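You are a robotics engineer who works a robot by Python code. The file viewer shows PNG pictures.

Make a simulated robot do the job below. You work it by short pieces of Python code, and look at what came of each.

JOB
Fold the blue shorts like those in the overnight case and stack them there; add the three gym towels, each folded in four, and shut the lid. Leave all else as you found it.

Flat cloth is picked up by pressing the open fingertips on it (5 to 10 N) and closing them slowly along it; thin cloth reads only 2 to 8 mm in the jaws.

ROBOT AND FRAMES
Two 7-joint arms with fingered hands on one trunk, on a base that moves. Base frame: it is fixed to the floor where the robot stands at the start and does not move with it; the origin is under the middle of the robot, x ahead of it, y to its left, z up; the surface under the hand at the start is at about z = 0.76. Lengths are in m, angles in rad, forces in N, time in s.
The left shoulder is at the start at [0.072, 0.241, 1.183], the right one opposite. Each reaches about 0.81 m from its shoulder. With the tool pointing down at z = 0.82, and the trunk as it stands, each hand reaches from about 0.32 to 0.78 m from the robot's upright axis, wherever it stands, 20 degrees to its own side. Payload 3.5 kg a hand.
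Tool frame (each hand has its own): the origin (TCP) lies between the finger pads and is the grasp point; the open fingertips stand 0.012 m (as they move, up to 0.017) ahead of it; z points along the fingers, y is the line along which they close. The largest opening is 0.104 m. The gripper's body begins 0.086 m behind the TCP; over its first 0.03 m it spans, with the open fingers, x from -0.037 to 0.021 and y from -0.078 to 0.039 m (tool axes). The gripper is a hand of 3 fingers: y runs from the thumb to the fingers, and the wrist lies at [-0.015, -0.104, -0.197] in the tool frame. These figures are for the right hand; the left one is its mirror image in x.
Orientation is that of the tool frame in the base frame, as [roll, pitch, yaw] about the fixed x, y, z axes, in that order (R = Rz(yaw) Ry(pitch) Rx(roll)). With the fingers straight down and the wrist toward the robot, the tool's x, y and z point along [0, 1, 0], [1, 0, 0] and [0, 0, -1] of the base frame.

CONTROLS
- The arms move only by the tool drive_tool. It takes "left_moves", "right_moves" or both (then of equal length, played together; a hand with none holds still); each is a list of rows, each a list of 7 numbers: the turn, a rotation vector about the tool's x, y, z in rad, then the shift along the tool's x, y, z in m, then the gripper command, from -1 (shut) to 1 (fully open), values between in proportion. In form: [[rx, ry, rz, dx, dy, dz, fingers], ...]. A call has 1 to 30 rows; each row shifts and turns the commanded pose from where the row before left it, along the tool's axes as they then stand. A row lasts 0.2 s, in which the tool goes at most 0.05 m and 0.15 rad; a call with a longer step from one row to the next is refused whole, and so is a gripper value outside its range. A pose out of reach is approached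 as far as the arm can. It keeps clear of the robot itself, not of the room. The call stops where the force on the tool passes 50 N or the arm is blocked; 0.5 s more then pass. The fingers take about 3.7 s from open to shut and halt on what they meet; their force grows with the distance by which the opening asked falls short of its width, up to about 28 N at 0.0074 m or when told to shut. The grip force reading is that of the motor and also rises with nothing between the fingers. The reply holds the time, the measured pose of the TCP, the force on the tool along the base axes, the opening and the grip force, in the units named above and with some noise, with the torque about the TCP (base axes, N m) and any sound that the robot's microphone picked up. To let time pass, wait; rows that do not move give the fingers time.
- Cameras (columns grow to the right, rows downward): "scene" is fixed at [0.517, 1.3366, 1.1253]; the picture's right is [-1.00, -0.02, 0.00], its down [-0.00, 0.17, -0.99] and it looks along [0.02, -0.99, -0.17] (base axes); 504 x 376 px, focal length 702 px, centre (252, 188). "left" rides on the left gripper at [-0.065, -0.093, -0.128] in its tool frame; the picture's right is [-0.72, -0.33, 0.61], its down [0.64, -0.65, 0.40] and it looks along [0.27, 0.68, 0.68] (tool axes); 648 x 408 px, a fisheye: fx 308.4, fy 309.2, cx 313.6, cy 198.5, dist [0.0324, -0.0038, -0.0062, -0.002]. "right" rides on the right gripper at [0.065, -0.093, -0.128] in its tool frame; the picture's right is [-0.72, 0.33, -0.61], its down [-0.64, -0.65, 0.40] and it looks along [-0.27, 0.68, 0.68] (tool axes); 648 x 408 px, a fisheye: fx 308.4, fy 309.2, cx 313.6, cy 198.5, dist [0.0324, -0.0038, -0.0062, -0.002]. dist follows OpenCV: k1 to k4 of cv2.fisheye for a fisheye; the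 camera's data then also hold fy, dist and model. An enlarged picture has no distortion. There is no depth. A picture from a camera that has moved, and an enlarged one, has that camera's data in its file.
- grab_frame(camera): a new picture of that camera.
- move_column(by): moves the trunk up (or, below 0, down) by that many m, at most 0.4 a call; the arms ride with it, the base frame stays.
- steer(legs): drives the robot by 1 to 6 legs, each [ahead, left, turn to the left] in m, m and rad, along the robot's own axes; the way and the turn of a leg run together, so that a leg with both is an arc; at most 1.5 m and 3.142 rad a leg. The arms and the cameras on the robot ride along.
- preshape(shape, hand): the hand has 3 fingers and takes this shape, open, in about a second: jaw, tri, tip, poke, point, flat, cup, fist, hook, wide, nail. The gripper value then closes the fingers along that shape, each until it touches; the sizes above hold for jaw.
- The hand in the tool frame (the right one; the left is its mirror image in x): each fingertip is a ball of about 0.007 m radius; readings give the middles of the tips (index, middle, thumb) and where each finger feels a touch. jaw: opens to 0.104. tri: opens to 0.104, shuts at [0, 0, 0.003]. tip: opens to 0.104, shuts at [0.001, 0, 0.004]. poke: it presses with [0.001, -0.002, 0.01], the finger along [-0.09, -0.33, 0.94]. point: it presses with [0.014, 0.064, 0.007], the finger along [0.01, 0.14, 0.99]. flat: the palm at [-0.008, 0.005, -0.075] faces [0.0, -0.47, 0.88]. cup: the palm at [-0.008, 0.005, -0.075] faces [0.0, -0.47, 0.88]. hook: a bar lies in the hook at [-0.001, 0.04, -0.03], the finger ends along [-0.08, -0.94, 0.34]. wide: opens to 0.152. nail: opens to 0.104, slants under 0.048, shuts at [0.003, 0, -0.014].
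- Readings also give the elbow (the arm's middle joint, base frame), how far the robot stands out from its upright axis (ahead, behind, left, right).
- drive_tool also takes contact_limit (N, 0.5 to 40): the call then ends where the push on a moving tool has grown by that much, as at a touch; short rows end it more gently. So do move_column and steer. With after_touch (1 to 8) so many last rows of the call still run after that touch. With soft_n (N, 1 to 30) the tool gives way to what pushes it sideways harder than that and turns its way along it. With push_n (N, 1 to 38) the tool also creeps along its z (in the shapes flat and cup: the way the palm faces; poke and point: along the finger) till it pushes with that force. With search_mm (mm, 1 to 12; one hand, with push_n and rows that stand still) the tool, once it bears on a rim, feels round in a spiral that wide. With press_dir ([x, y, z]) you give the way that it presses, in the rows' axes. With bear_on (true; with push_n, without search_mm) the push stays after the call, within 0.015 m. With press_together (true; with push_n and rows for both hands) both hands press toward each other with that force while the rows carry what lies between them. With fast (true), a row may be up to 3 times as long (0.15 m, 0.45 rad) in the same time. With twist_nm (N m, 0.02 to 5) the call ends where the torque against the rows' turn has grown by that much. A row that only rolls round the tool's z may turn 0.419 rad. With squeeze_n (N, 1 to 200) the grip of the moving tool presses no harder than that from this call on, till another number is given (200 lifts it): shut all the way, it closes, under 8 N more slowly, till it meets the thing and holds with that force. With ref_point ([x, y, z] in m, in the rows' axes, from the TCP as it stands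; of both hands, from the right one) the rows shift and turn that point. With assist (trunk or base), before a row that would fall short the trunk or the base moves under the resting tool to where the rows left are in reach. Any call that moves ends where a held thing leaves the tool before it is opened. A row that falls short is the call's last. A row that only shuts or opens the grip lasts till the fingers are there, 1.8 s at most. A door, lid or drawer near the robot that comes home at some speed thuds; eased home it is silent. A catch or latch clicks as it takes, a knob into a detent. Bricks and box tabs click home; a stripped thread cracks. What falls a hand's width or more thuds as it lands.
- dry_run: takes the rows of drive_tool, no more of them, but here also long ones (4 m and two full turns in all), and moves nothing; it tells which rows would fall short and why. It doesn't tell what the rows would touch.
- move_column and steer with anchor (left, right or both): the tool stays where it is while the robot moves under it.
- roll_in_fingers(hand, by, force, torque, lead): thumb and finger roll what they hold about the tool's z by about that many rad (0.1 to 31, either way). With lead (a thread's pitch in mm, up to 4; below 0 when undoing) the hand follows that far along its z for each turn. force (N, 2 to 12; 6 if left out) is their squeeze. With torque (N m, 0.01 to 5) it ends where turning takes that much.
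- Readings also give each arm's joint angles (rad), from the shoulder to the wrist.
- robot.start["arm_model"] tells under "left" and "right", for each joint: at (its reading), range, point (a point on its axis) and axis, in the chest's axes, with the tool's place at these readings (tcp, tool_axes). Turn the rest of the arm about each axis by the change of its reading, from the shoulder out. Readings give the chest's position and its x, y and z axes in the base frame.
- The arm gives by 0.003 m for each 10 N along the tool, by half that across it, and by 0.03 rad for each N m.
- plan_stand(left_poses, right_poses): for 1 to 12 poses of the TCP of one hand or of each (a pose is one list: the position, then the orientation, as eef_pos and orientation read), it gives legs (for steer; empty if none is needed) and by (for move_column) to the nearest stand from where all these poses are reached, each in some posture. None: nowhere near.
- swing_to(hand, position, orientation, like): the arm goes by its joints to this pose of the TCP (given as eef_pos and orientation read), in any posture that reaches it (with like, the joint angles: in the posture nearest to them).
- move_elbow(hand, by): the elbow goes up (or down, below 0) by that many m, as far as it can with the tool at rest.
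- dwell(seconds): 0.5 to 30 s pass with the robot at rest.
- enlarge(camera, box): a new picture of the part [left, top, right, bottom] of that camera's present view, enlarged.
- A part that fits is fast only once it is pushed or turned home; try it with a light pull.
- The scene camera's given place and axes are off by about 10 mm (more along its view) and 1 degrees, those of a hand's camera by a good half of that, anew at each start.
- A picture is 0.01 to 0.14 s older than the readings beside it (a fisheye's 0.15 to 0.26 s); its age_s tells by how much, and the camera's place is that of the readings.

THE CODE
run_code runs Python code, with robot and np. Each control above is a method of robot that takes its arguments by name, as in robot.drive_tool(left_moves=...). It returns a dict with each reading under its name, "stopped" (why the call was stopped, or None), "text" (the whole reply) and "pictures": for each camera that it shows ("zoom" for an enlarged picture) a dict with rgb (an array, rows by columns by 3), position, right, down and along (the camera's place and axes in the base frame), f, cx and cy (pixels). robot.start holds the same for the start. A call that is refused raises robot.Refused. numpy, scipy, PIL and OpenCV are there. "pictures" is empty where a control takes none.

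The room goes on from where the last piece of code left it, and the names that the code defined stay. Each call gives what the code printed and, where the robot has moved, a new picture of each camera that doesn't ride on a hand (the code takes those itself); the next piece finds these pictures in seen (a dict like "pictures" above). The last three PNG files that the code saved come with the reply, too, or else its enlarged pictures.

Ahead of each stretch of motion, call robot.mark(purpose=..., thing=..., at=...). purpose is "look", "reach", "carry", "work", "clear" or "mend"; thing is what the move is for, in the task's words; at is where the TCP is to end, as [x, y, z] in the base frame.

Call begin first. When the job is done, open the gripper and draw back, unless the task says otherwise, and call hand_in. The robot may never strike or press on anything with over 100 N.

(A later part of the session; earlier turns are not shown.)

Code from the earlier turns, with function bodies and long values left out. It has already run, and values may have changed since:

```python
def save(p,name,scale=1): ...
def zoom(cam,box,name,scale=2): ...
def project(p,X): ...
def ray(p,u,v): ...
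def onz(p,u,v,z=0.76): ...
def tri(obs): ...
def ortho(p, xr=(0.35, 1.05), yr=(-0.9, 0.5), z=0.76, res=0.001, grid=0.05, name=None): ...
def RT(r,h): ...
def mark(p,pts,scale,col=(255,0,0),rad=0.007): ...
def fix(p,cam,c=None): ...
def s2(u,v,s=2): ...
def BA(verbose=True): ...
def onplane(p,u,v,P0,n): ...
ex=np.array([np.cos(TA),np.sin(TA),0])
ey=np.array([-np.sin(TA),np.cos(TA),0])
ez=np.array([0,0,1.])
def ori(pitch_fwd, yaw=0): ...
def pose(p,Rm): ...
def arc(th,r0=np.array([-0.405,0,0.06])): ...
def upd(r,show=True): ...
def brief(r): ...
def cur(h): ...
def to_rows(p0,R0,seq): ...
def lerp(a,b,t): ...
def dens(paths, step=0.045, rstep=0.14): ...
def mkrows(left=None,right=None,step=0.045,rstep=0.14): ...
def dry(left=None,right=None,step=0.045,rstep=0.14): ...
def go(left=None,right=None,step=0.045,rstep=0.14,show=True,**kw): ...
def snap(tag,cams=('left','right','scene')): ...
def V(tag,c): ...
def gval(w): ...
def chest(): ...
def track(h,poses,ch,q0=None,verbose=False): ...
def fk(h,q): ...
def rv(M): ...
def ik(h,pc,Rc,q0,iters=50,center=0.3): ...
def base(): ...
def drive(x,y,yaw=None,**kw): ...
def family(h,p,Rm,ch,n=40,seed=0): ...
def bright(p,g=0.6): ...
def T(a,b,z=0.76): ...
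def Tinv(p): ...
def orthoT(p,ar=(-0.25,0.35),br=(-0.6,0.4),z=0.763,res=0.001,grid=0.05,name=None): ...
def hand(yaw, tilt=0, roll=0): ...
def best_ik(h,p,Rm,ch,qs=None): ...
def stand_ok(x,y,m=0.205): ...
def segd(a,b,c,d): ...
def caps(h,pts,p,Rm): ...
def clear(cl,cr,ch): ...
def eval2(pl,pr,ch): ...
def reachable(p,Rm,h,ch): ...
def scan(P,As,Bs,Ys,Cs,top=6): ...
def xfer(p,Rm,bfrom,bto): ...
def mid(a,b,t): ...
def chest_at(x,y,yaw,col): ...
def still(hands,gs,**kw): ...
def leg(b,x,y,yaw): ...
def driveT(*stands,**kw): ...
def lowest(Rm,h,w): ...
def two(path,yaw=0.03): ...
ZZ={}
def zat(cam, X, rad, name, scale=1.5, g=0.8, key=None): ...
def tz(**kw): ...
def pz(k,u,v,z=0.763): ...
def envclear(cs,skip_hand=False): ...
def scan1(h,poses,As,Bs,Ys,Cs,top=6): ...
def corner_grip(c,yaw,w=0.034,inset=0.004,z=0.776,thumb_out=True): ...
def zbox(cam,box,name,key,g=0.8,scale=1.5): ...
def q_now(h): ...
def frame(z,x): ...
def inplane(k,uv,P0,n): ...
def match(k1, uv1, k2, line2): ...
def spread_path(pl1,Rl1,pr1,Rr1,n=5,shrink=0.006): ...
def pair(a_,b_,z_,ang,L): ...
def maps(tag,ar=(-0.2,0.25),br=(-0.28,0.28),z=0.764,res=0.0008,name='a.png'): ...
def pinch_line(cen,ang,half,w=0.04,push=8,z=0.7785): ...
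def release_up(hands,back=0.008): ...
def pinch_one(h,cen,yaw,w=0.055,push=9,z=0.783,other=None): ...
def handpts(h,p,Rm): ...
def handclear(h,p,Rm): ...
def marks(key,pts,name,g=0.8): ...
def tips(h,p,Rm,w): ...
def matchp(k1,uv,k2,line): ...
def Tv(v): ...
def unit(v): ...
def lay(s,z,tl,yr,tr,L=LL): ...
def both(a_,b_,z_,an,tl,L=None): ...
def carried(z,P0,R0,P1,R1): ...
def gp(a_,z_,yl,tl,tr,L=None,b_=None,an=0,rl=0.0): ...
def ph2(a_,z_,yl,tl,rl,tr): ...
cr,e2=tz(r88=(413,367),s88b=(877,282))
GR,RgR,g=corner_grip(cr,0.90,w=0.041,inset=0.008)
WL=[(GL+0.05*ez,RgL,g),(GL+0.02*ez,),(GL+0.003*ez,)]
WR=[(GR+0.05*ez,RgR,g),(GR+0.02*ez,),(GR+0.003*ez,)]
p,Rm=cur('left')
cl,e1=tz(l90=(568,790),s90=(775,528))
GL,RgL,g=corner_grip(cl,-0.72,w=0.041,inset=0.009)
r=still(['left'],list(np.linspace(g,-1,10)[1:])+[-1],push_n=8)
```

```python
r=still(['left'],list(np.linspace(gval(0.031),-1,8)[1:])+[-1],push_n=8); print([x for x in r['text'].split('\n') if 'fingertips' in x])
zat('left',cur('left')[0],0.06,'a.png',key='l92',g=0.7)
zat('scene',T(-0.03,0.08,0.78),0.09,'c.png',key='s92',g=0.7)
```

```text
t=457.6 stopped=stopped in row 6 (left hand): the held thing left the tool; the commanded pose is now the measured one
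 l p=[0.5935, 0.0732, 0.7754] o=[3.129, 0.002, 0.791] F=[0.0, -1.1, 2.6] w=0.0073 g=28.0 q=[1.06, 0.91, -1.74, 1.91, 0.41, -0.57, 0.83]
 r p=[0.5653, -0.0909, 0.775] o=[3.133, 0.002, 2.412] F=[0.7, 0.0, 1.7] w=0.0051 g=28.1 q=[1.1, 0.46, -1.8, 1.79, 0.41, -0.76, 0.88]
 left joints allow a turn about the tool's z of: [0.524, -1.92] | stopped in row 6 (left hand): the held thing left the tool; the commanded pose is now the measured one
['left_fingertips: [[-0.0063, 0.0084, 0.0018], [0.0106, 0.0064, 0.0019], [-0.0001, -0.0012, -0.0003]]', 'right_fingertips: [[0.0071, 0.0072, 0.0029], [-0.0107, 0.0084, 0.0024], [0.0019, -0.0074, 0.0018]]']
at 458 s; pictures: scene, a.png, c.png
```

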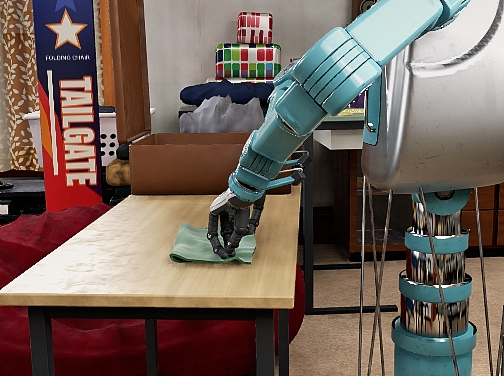

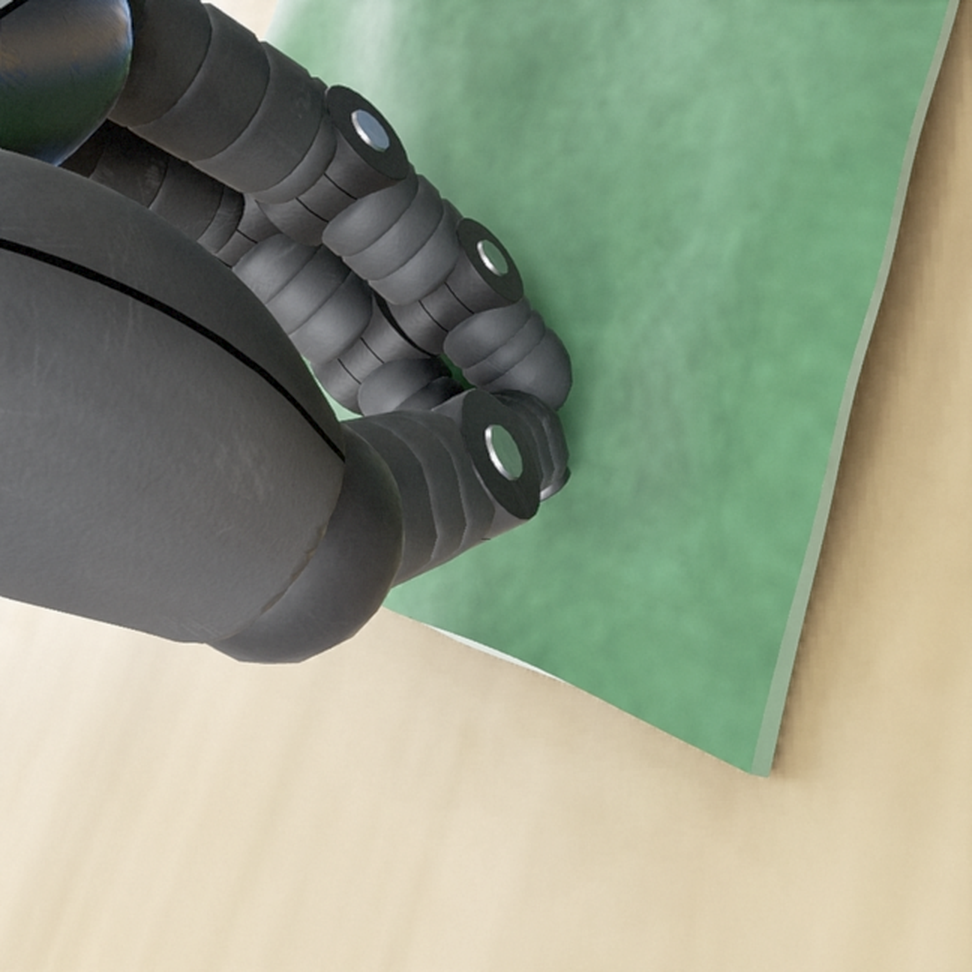

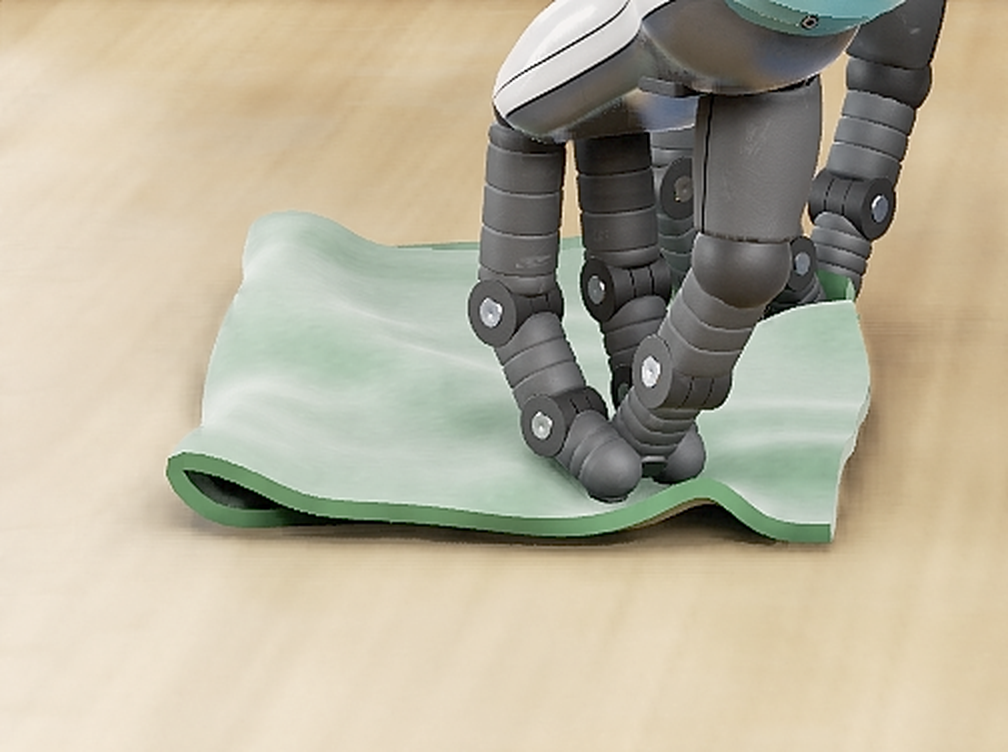

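```python
pl,Rl=cur('left'); pr,Rr=cur('right')
robot.mark(purpose='mend',thing='green gym towel',at=list(T(0.05,-0.06,1.21)))
r=go(left=[(pl+0.02*ez,None,-1),(pl+0.05*ez+0.015*ey,None,gval(0.012))],right=[(pr+0.006*ez,),(pr+0.025*ez,)],step=[0.01,0.012],show=False); print(r['stopped'])
WL=[(T(-0.07,0.19,0.90),hand(-0.75,0.1),gval(0.025)),(T(-0.06,0.22,0.98),hand(-0.7,0.25,-0.15),gval(0.032)),(T(-0.05,0.22,1.03),hand(-0.6,0.3,-0.35),gval(0.034))]
WR=[(T(-0.06,-0.03,0.88),hand(0.7,0.1)),(T(0.0,-0.03,1.04),hand(0.3,0.2)),(T(0.05,-0.06,1.21),hand(-0.2,0.25))]
t=dry(left=WL,right=WR)
if t.startswith('every'):
    r=go(left=WL,right=WR,step=[0.022,0.032,0.036])
    if not r['stopped']:
        p=cur('right')[0]
        zat('scene',p-0.2*ez,0.22,'a.png',key='s93')
        zat('left',p-0.21*ez,0.2,'b.png',key='l93',g=0.7)
        zat('right',p-0.17*ez,0.15,'c.png',key='r93',g=0.7)
```

```text
None
11 rows: every row is in reach
left fingertips at the last pose, as now bent (base frame): [[0.626, 0.155, 1.032], [0.638, 0.166, 1.027], [0.61, 0.175, 1.023]]
right fingertips at the last pose, as now bent (base frame): [[0.715, -0.113, 1.208], [0.71, -0.131, 1.209], [0.698, -0.114, 1.206]]
t=464.0 stopped=None
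 l p=[0.6207, 0.1683, 1.0297] o=[2.825, 0.335, 0.806] F=[0.1, 0.7, -1.2] w=0.0312 g=0.1 q=[1.58, 1.51, -1.7, 2.08, 2.1, -0.5, -0.38]
 r p=[0.7028, -0.1171, 1.2098] o=[2.894, -0.003, 1.308] F=[1.2, -0.9, 0.1] w=0.0044 g=28.2 q=[1.9, 0.21, -1.35, 1.72, 0.91, -1.86, 1.52]
 left joints allow a turn about the tool's z of: [2.967, 0.0] | right joints allow a turn about the tool's z of: [1.571, -2.793]
at 465 s; pictures: scene, a.png, b.png, c.png
```

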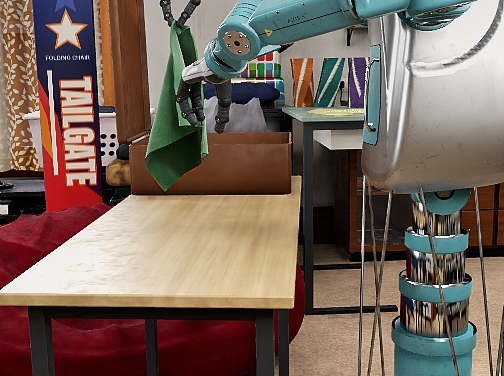

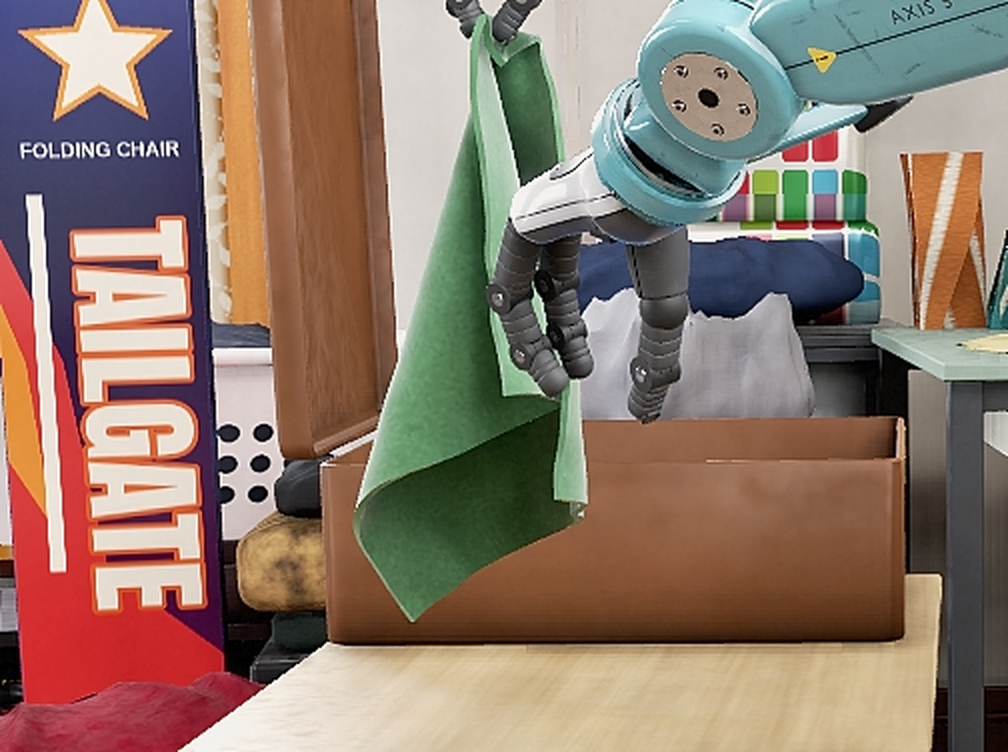

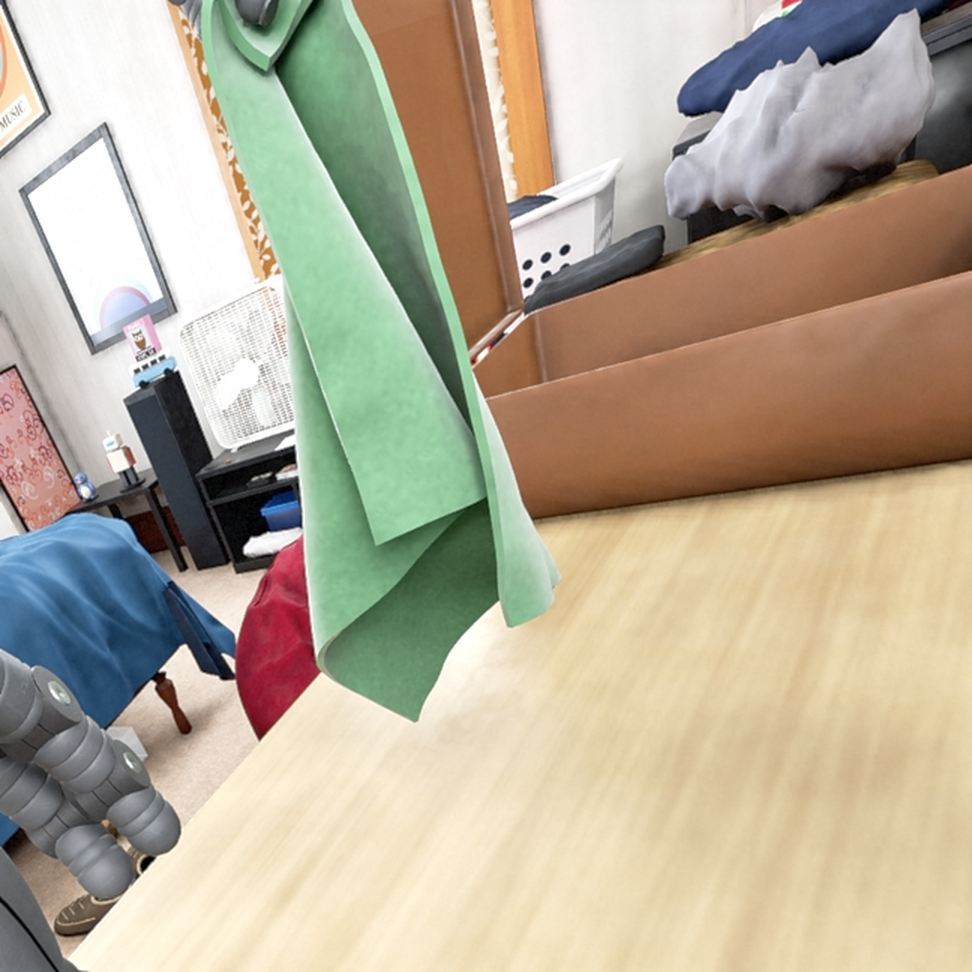

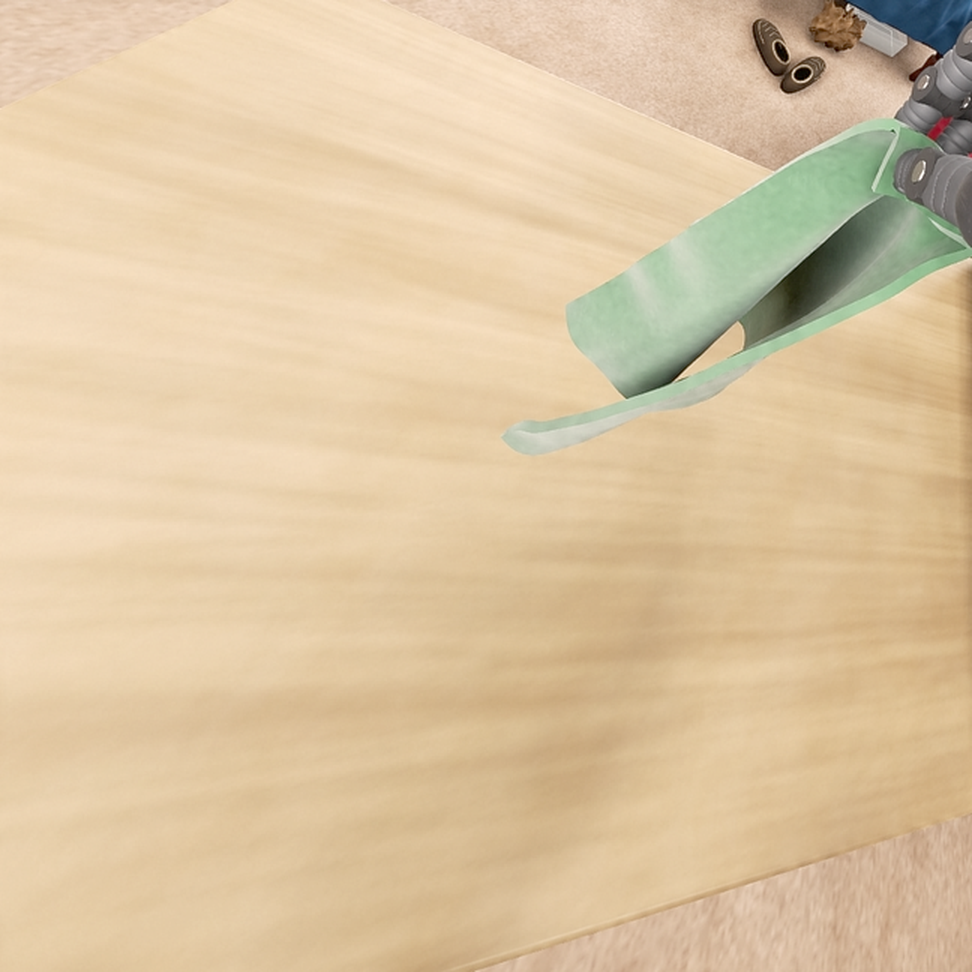

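```python
p=cur('right')[0]
zat('scene',T(0.04,0.0,1.0),0.11,'a.png',key='s94',g=0.7)
zat('left',T(0.04,0.0,1.0),0.075,'b.png',key='l94',g=0.7)
zat('right',T(0.04,0.0,1.01),0.075,'c.png',key='r94',g=0.7)
print(tz(s93=(503,394),l93=(377,544),r93=(567,305)),tz(s93=(556,500),l93=(507,626)))
```

```text
(array([ 0.0324, -0.0038,  1.0043]), 0.0095) (array([ 0.0115, -0.0643,  0.9301]), 0.013)
at 471 s; pictures: a.png, b.png, c.png
```

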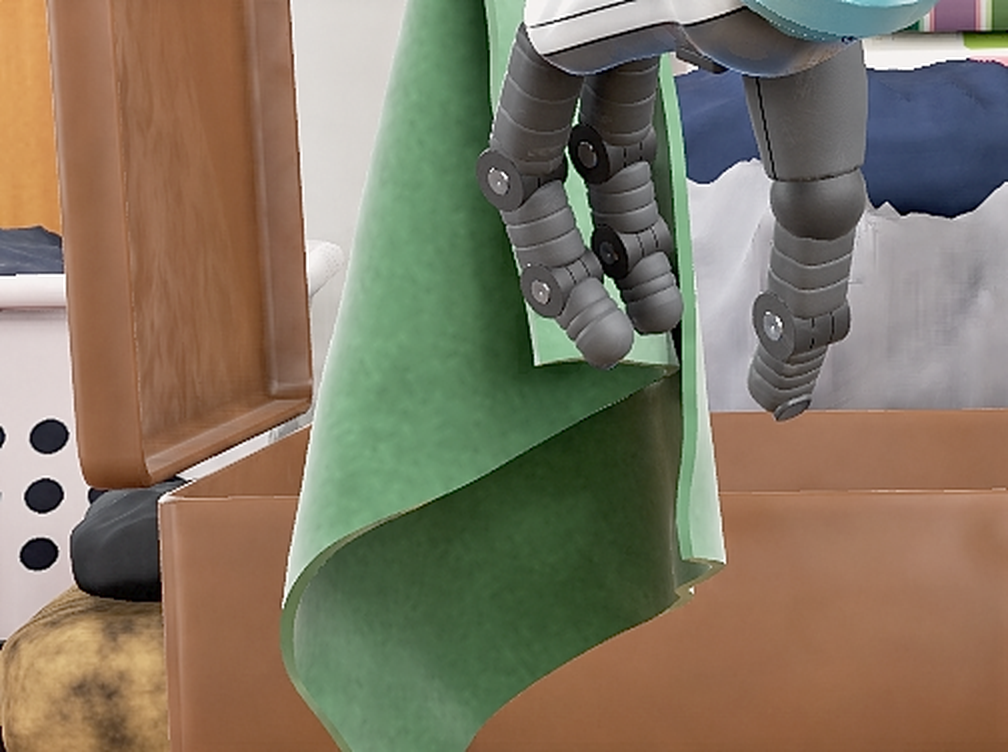

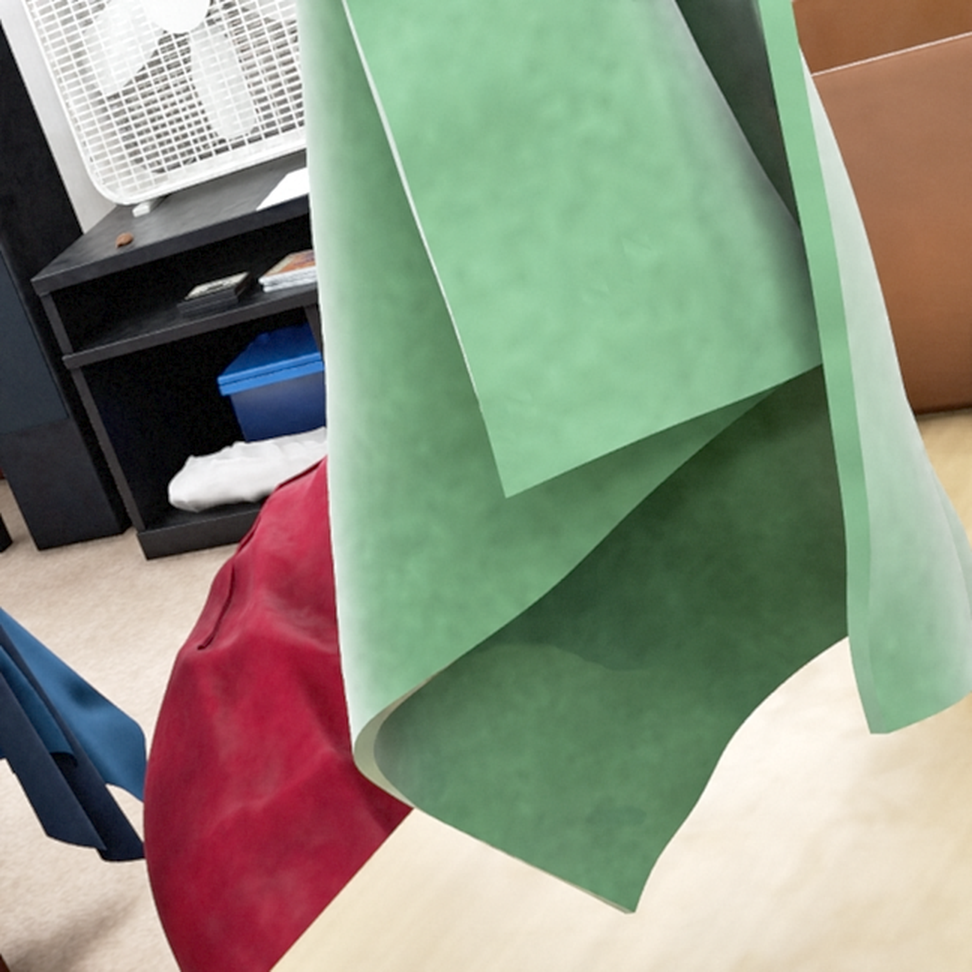

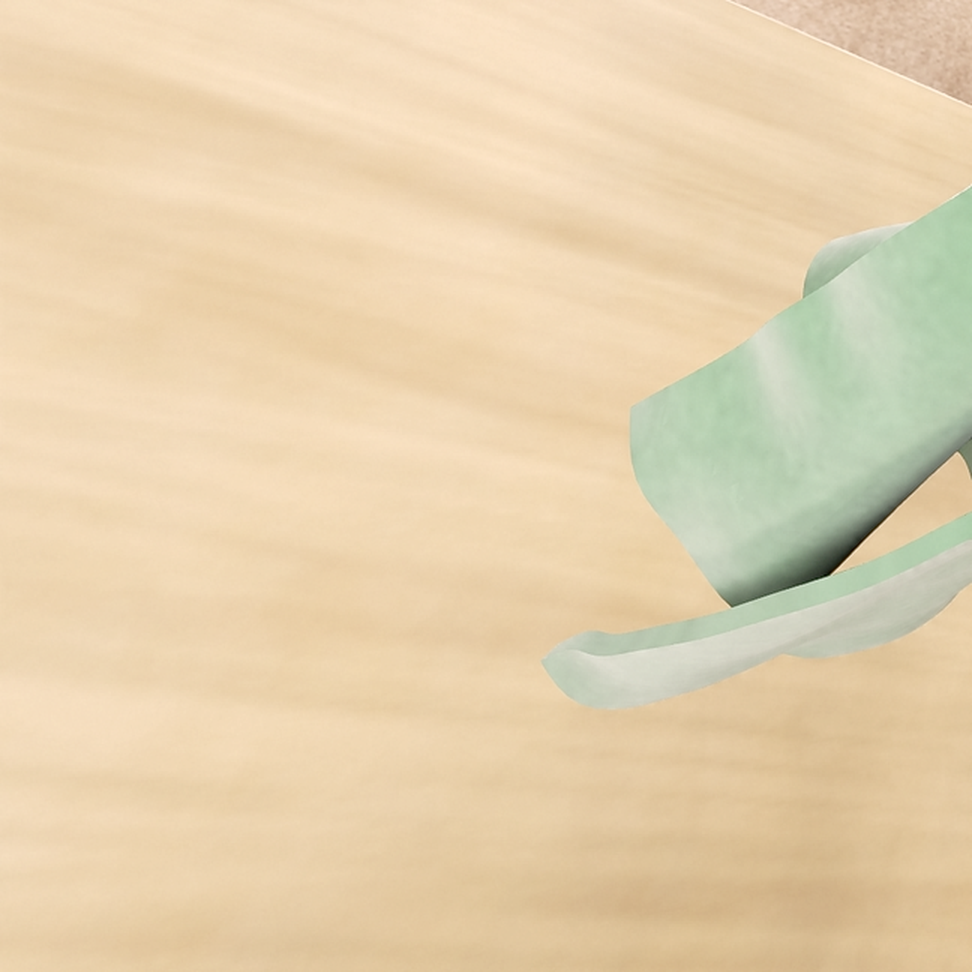

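```python
cn,e=tz(s94=(535,365),l94=(507,496),r94=(632,406)); print(cn,e)
ve=[(632,406),(690,375),(750,338),(805,297),(880,247),(970,185)]; be=[(632,406),(630,445),(637,483),(680,540),(730,604)]
U=[matchp('l94',uv,'r94',ve) for uv in [(484,415),(455,325),(420,220),(385,115)]]; B=[matchp('l94',uv,'r94',be) for uv in [(590,458),(680,420),(770,385)]]
for q in U+B: print(q)
s_=unit(B[1][0]-cn); up_=unit(U[1][0]-cn); print(s_,up_,s_@up_)
```

```text
[ 0.0314 -0.0029  1.0037] 0.0025
(array([ 0.0275, -0.0008,  1.0195]), 0.0008, array([632., 406.]))
(array([ 0.0275, -0.0017,  1.0343]), 0.0001, array([653., 395.]))
(array([ 0.0323, -0.0077,  1.0494]), 0.0001, array([712., 362.]))
(array([ 0.0349, -0.0109,  1.0649]), 0.0, array([755., 334.]))
(array([ 0.0172, -0.0114,  1.0052]), 0.0001, array([637., 483.]))
(array([ 0.0091, -0.0255,  1.0033]), 0.0003, array([676., 535.]))
(array([ 0.001 , -0.0413,  1.0003]), 0.0003, array([721., 592.]))
[-0.7023 -0.7118 -0.0126] [-0.1263  0.0389  0.9912] 0.04857065411157901
at 471 s; pictures: none, as the robot has not moved
```

```python
RL=hand(-0.68,0.0,-1.33); PL=T(*(cn+0.016*s_+0.018*up_)); pre=PL-0.045*RL[:,2]
print(Tinv(PL),np.linalg.norm(PL-cur('right')[0]),eval2((PL,RL),cur('right'),chest())[:2])
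WL=[(T(0.02,0.12,1.045),hand(-0.65,0.1,-0.95),gval(0.03)),(pre,RL,gval(0.026))]
t=dry(left=WL+[(PL,)])
if t.startswith('every'):
    robot.mark(purpose='reach',thing='green gym towel',at=list(PL))
    go(left=WL,step=[0.035,0.028])
    zat('left',PL,0.055,'a.png',key='l95',g=0.7); marks('l95',tips('left',PL,RL,0.026)+[PL],'a.png',g=0.7)
    zat('right',PL,0.075,'b.png',key='r95',g=0.7); marks('r95',tips('left',PL,RL,0.026)+[PL],'b.png',g=0.7)
```

```text
[ 0.0179 -0.0136  1.0213] 0.19660774899015923 (np.float64(0.12077492601161932), np.float64(0.13806079123507844))
9 rows: every row is in reach
left fingertips at the last pose, as now bent (base frame): [[0.688, -0.089, 1.027], [0.69, -0.086, 1.01], [0.653, -0.054, 1.021]]
t=477.2 stopped=None
 l p=[0.7026, -0.0365, 1.0321] o=[3.127, 1.33, 0.815] F=[1.9, 1.8, 1.1] w=0.0253 g=0.1 q=[1.15, 0.51, -1.12, 1.01, 2.51, -1.16, -0.18]
 r p=[0.7027, -0.1169, 1.2096] o=[2.892, -0.002, 1.311] F=[1.1, -0.4, 0.8] w=0.0042 g=28.1 q=[1.9, 0.21, -1.35, 1.72, 0.91, -1.86, 1.52]
 left joints allow a turn about the tool's z of: [0.524, -1.745]
at 478 s; pictures: scene, a.png, b.png
```

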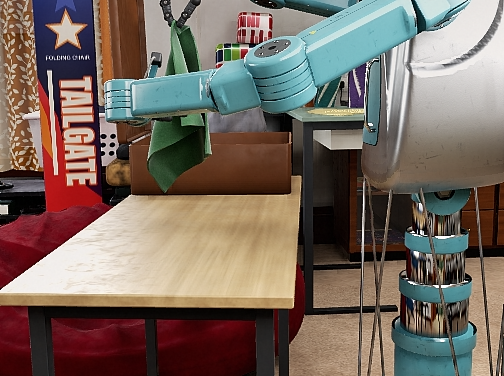

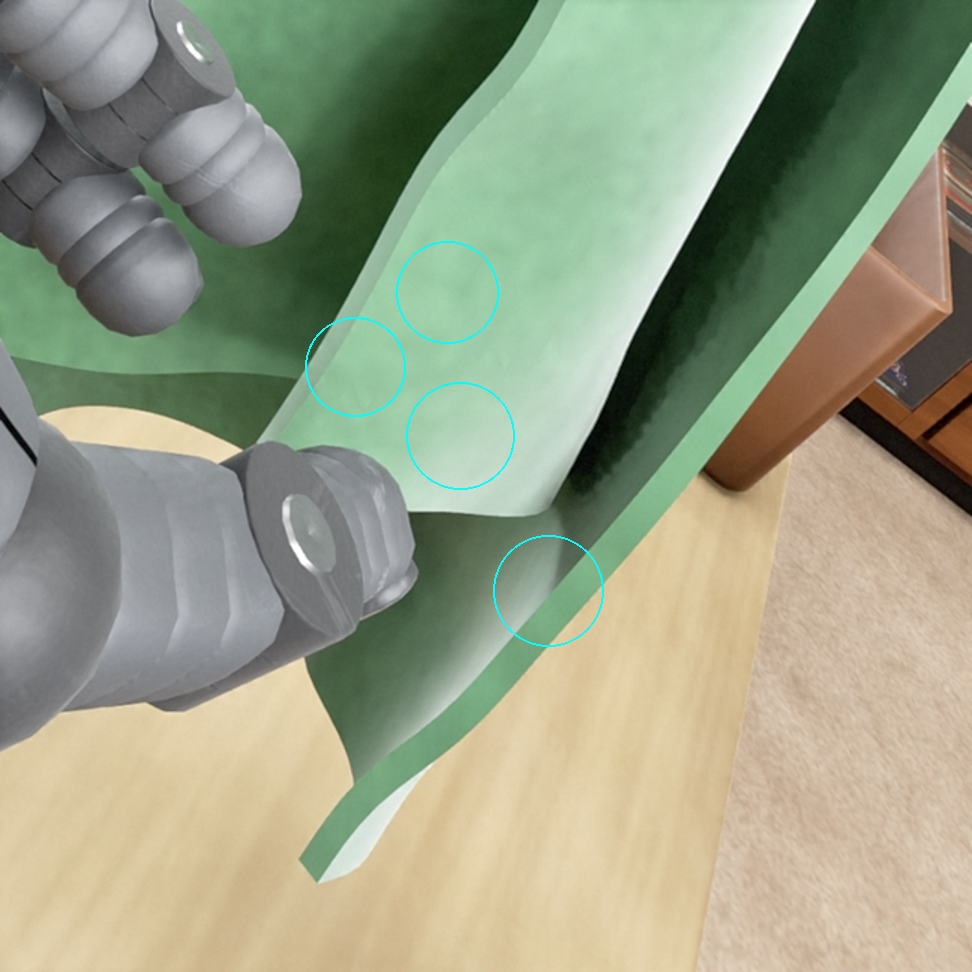

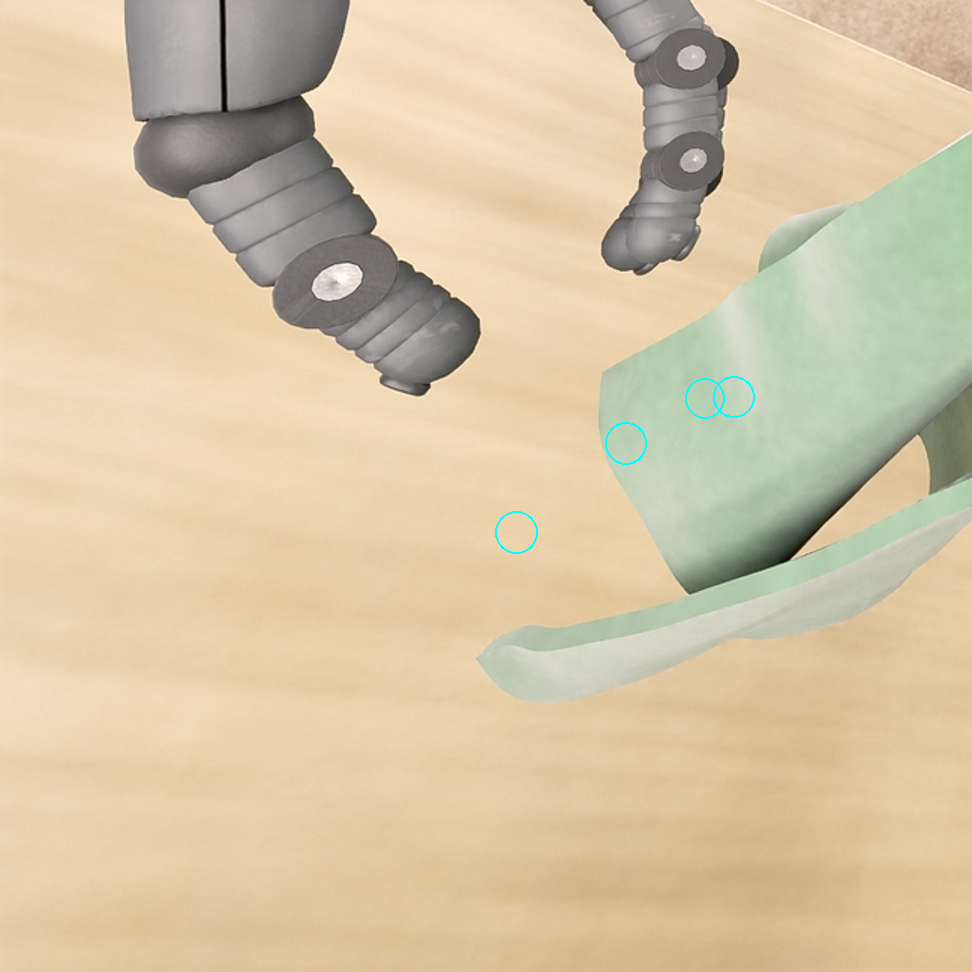

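```python
go(left=[(PL+0.002*RL[:,1],)],step=0.013,show=False)
robot.mark(purpose='work',thing='green gym towel',at=list(PL))
r=still(['left'],[-1,-1]); print([x for x in r['text'].split('\n') if 'left_fingertips' in x or 'touch' in x])
zat('left',PL,0.05,'a.png',key='l96',g=0.7); zat('right',PL,0.075,'b.png',key='r96',g=0.7)
zat('right',cur('right')[0],0.06,'c.png',key='r96t',g=0.7)
print(np.linalg.norm(cur('left')[0]-cur('right')[0]))
```

```text
t=480.9 stopped=None
 l p=[0.6757, -0.0703, 1.0216] o=[-3.134, 1.333, 0.836] F=[2.3, 2.2, 1.9] w=0.0000 g=28.0 q=[1.06, 0.51, -1.07, 1.18, 2.41, -1.04, -0.1]
 r p=[0.7029, -0.1173, 1.2091] o=[2.894, -0.003, 1.31] F=[0.9, -0.3, -1.3] w=0.0042 g=27.5 q=[1.9, 0.21, -1.35, 1.72, 0.91, -1.86, 1.52]
 left joints allow a turn about the tool's z of: [0.698, -1.92]
['left_fingertips: [[-0.0059, 0.0062, 0.0054], [0.0103, 0.0, 0.0041], [-0.0014, -0.0047, 0.0042]]']
0.19520525095396385
at 482 s; pictures: scene, a.png, b.png, c.png
```

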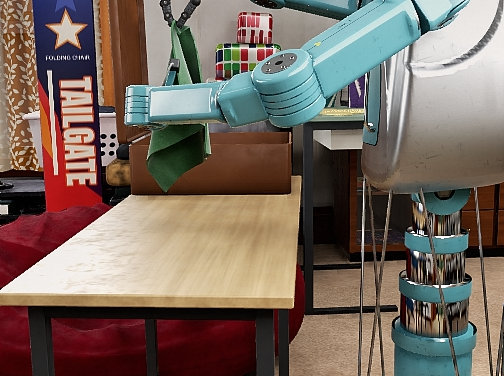

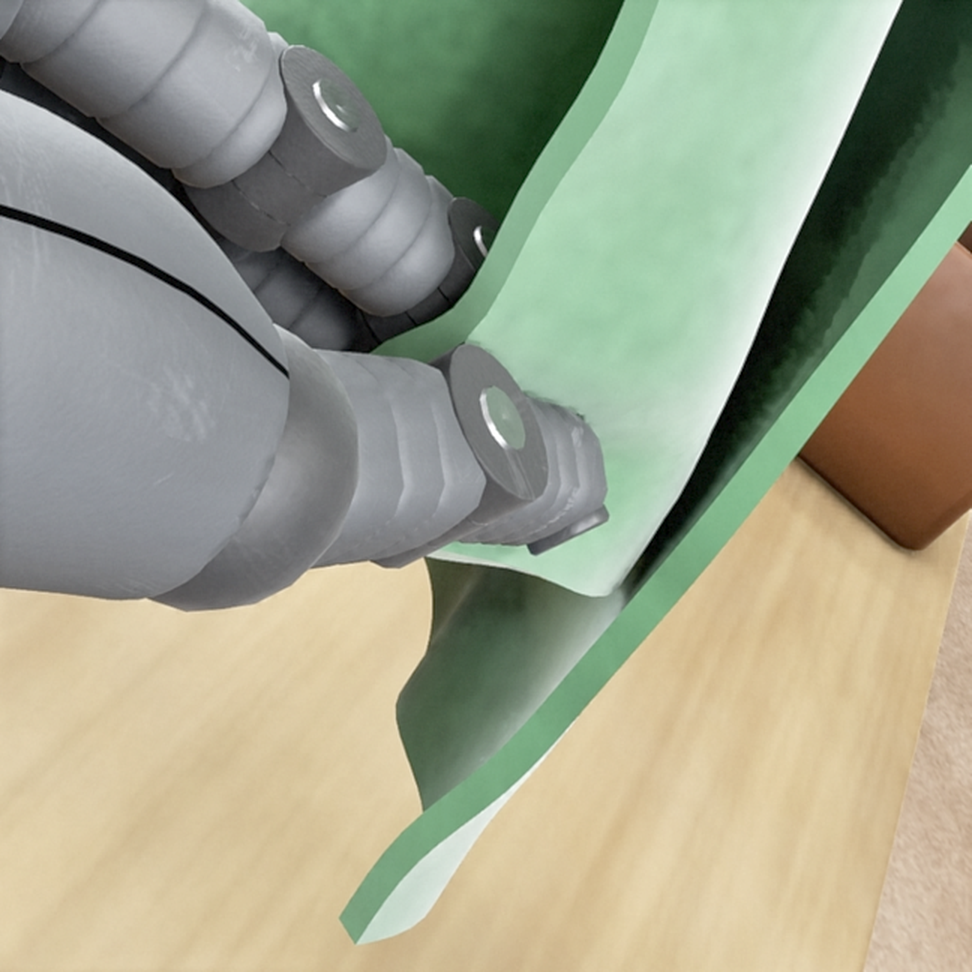

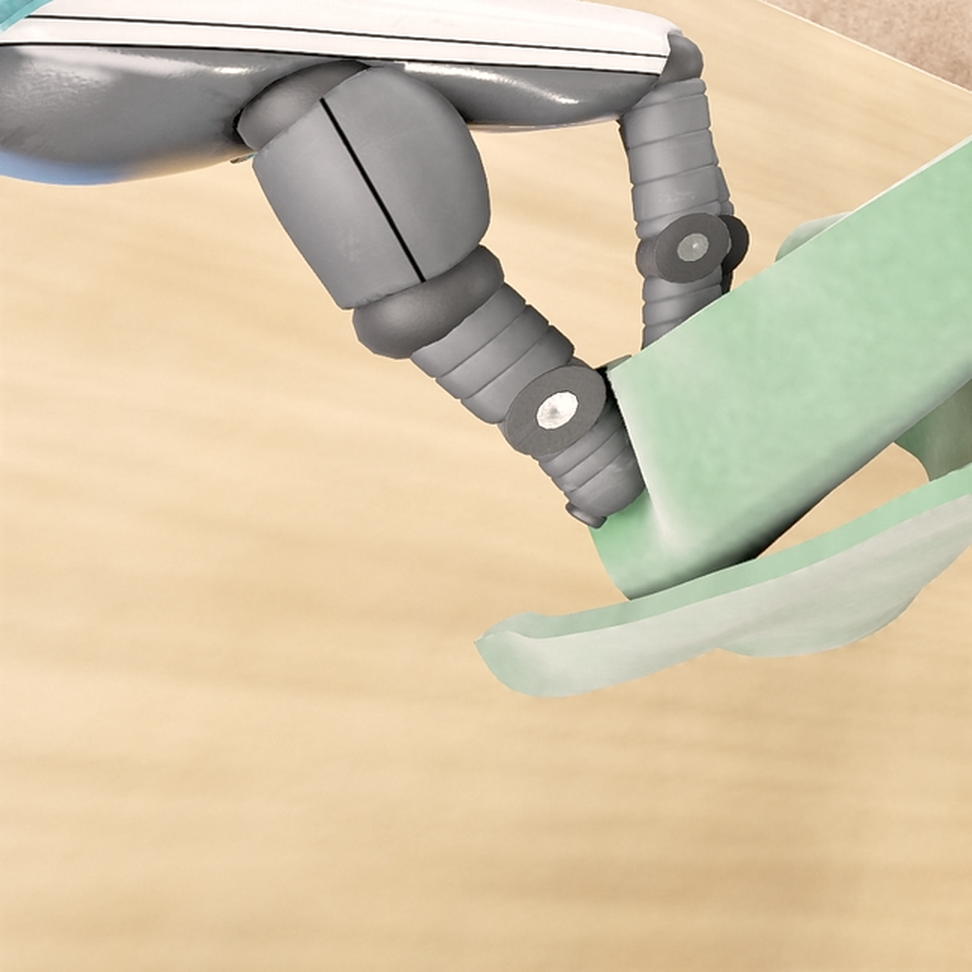

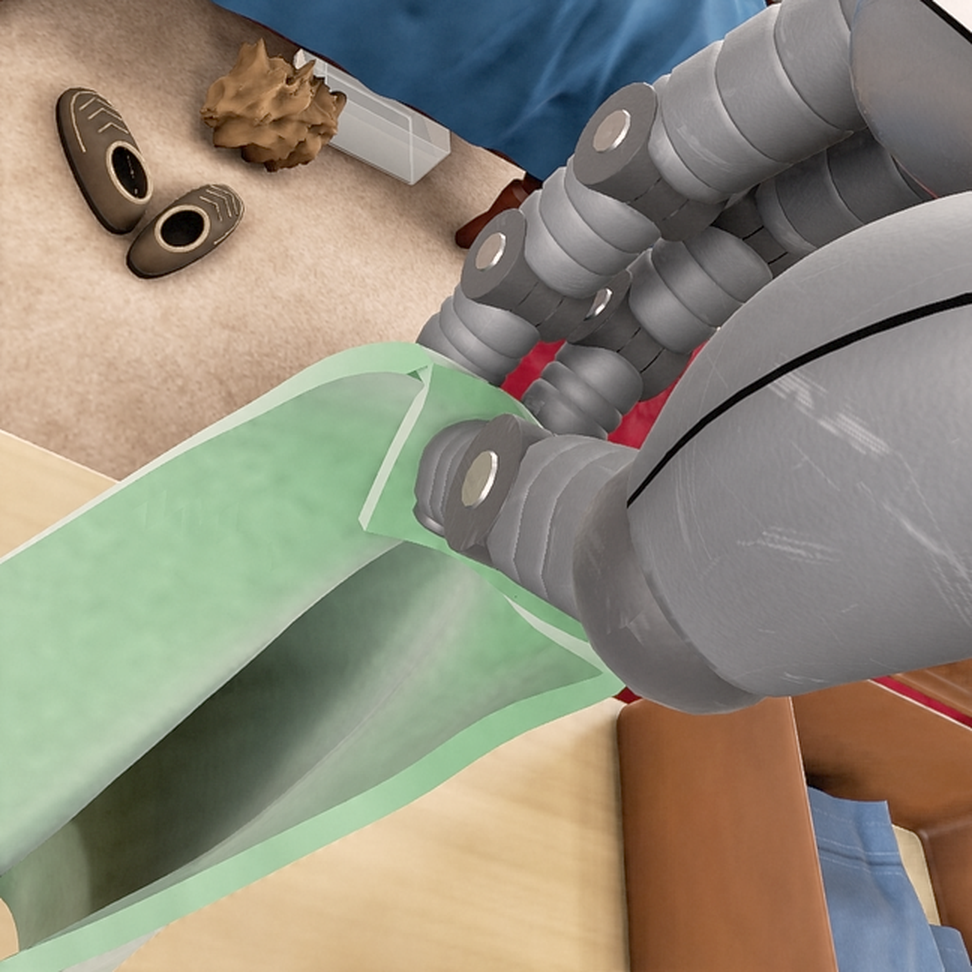

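```python
LG=0.19; bc=0.0
def gq(a_,z_,tl,yr,tr,rr,da=0.0,L=None,b_=None):
    l_,r_=pair(a_,bc if b_ is None else b_,z_,0,L or LG); return (l_,hand(-0.1,tl,0.1)),(r_+da*ex,hand(yr,tr,rr))
plan=[gq(0.02,1.125,0.05,0.7,0.25,0.3),gq(-0.025,1.085,0.0,0.75,0.25,0.3),gq(-0.025,1.055,0.0,0.75,0.25,0.3),gq(0.03,1.04,-0.05,0.75,0.2,0.3),gq(0.08,1.0,-0.1,0.75,0.15,0.3),gq(0.12,0.955,-0.1,0.75,0.15,0.3),gq(0.14,0.912,-0.1,0.75,0.15,0.3)]
ch=chest()
for l_,r_ in plan:
    m,c,bl,br=eval2(l_,r_,ch); print(Tinv(l_[0]).round(3),round(bl[0],2),round(br[0],2),round(c,3))
SP=spread_path(*plan[0][0],*plan[0][1],n=5,shrink=0.006)
t1=dry(left=SP['left']+[s[0] for s in plan[1:]],right=SP['right']+[s[1] for s in plan[1:]])
t=dry(**SP)
if t.startswith('every'):
    robot.mark(purpose='work',thing='green gym towel',at=list(plan[0][1][0]))
    r=go(**SP,step=0.025,rstep=0.1)
    zat('scene',T(0.02,0.0,0.98),0.19,'a.png',key='s97')
    zat('left',T(0.02,-0.02,0.97),0.15,'b.png',key='l97',g=0.65)
    zat('right',T(0.02,-0.01,0.97),0.16,'c.png',key='r97',g=0.65)
```

```text
[0.02  0.095 1.125] 0.28 0.59 0.132
[-0.025  0.095  1.085] 0.23 0.42 0.131
[-0.025  0.095  1.055] 0.26 0.42 0.132
[0.03  0.095 1.04 ] 0.38 0.69 0.131
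[0.08  0.095 1.   ] 0.28 0.8 0.131
[0.12  0.095 0.955] 0.46 0.71 0.131
[0.14  0.095 0.912] 0.6 0.64 0.131
26 rows: every row is in reach
left fingertips at the last pose, as now bent (base frame): [[0.807, 0.026, 0.907], [0.804, 0.043, 0.91], [0.797, 0.033, 0.909]]
right fingertips at the last pose, as now bent (base frame): [[0.792, -0.147, 0.914], [0.807, -0.159, 0.908], [0.786, -0.162, 0.911]]
15 rows: every row is in reach
left fingertips at the last pose, as now bent (base frame): [[0.688, 0.033, 1.12], [0.684, 0.049, 1.122], [0.678, 0.039, 1.121]]
right fingertips at the last pose, as now bent (base frame): [[0.673, -0.139, 1.128], [0.688, -0.152, 1.122], [0.666, -0.154, 1.123]]
t=490.5 stopped=None
 l p=[0.6833, 0.0388, 1.1246] o=[3.087, -0.096, 1.417] F=[-0.7, -1.4, -0.7] w=0.0000 g=28.5 q=[1.94, 0.68, -1.59, 2.05, 1.12, -1.48, 1.26]
 r p=[0.6724, -0.1507, 1.1255] o=[2.877, -0.289, 2.292] F=[0.2, 0.6, -0.4] w=0.0037 g=28.4 q=[1.49, 0.78, -1.18, 1.92, 1.42, -0.92, 0.49]
 left joints allow a turn about the tool's z of: [3.491, -2.443] | right joints allow a turn about the tool's z of: [3.316, -2.793]
at 492 s; pictures: scene, a.png, b.png, c.png
```

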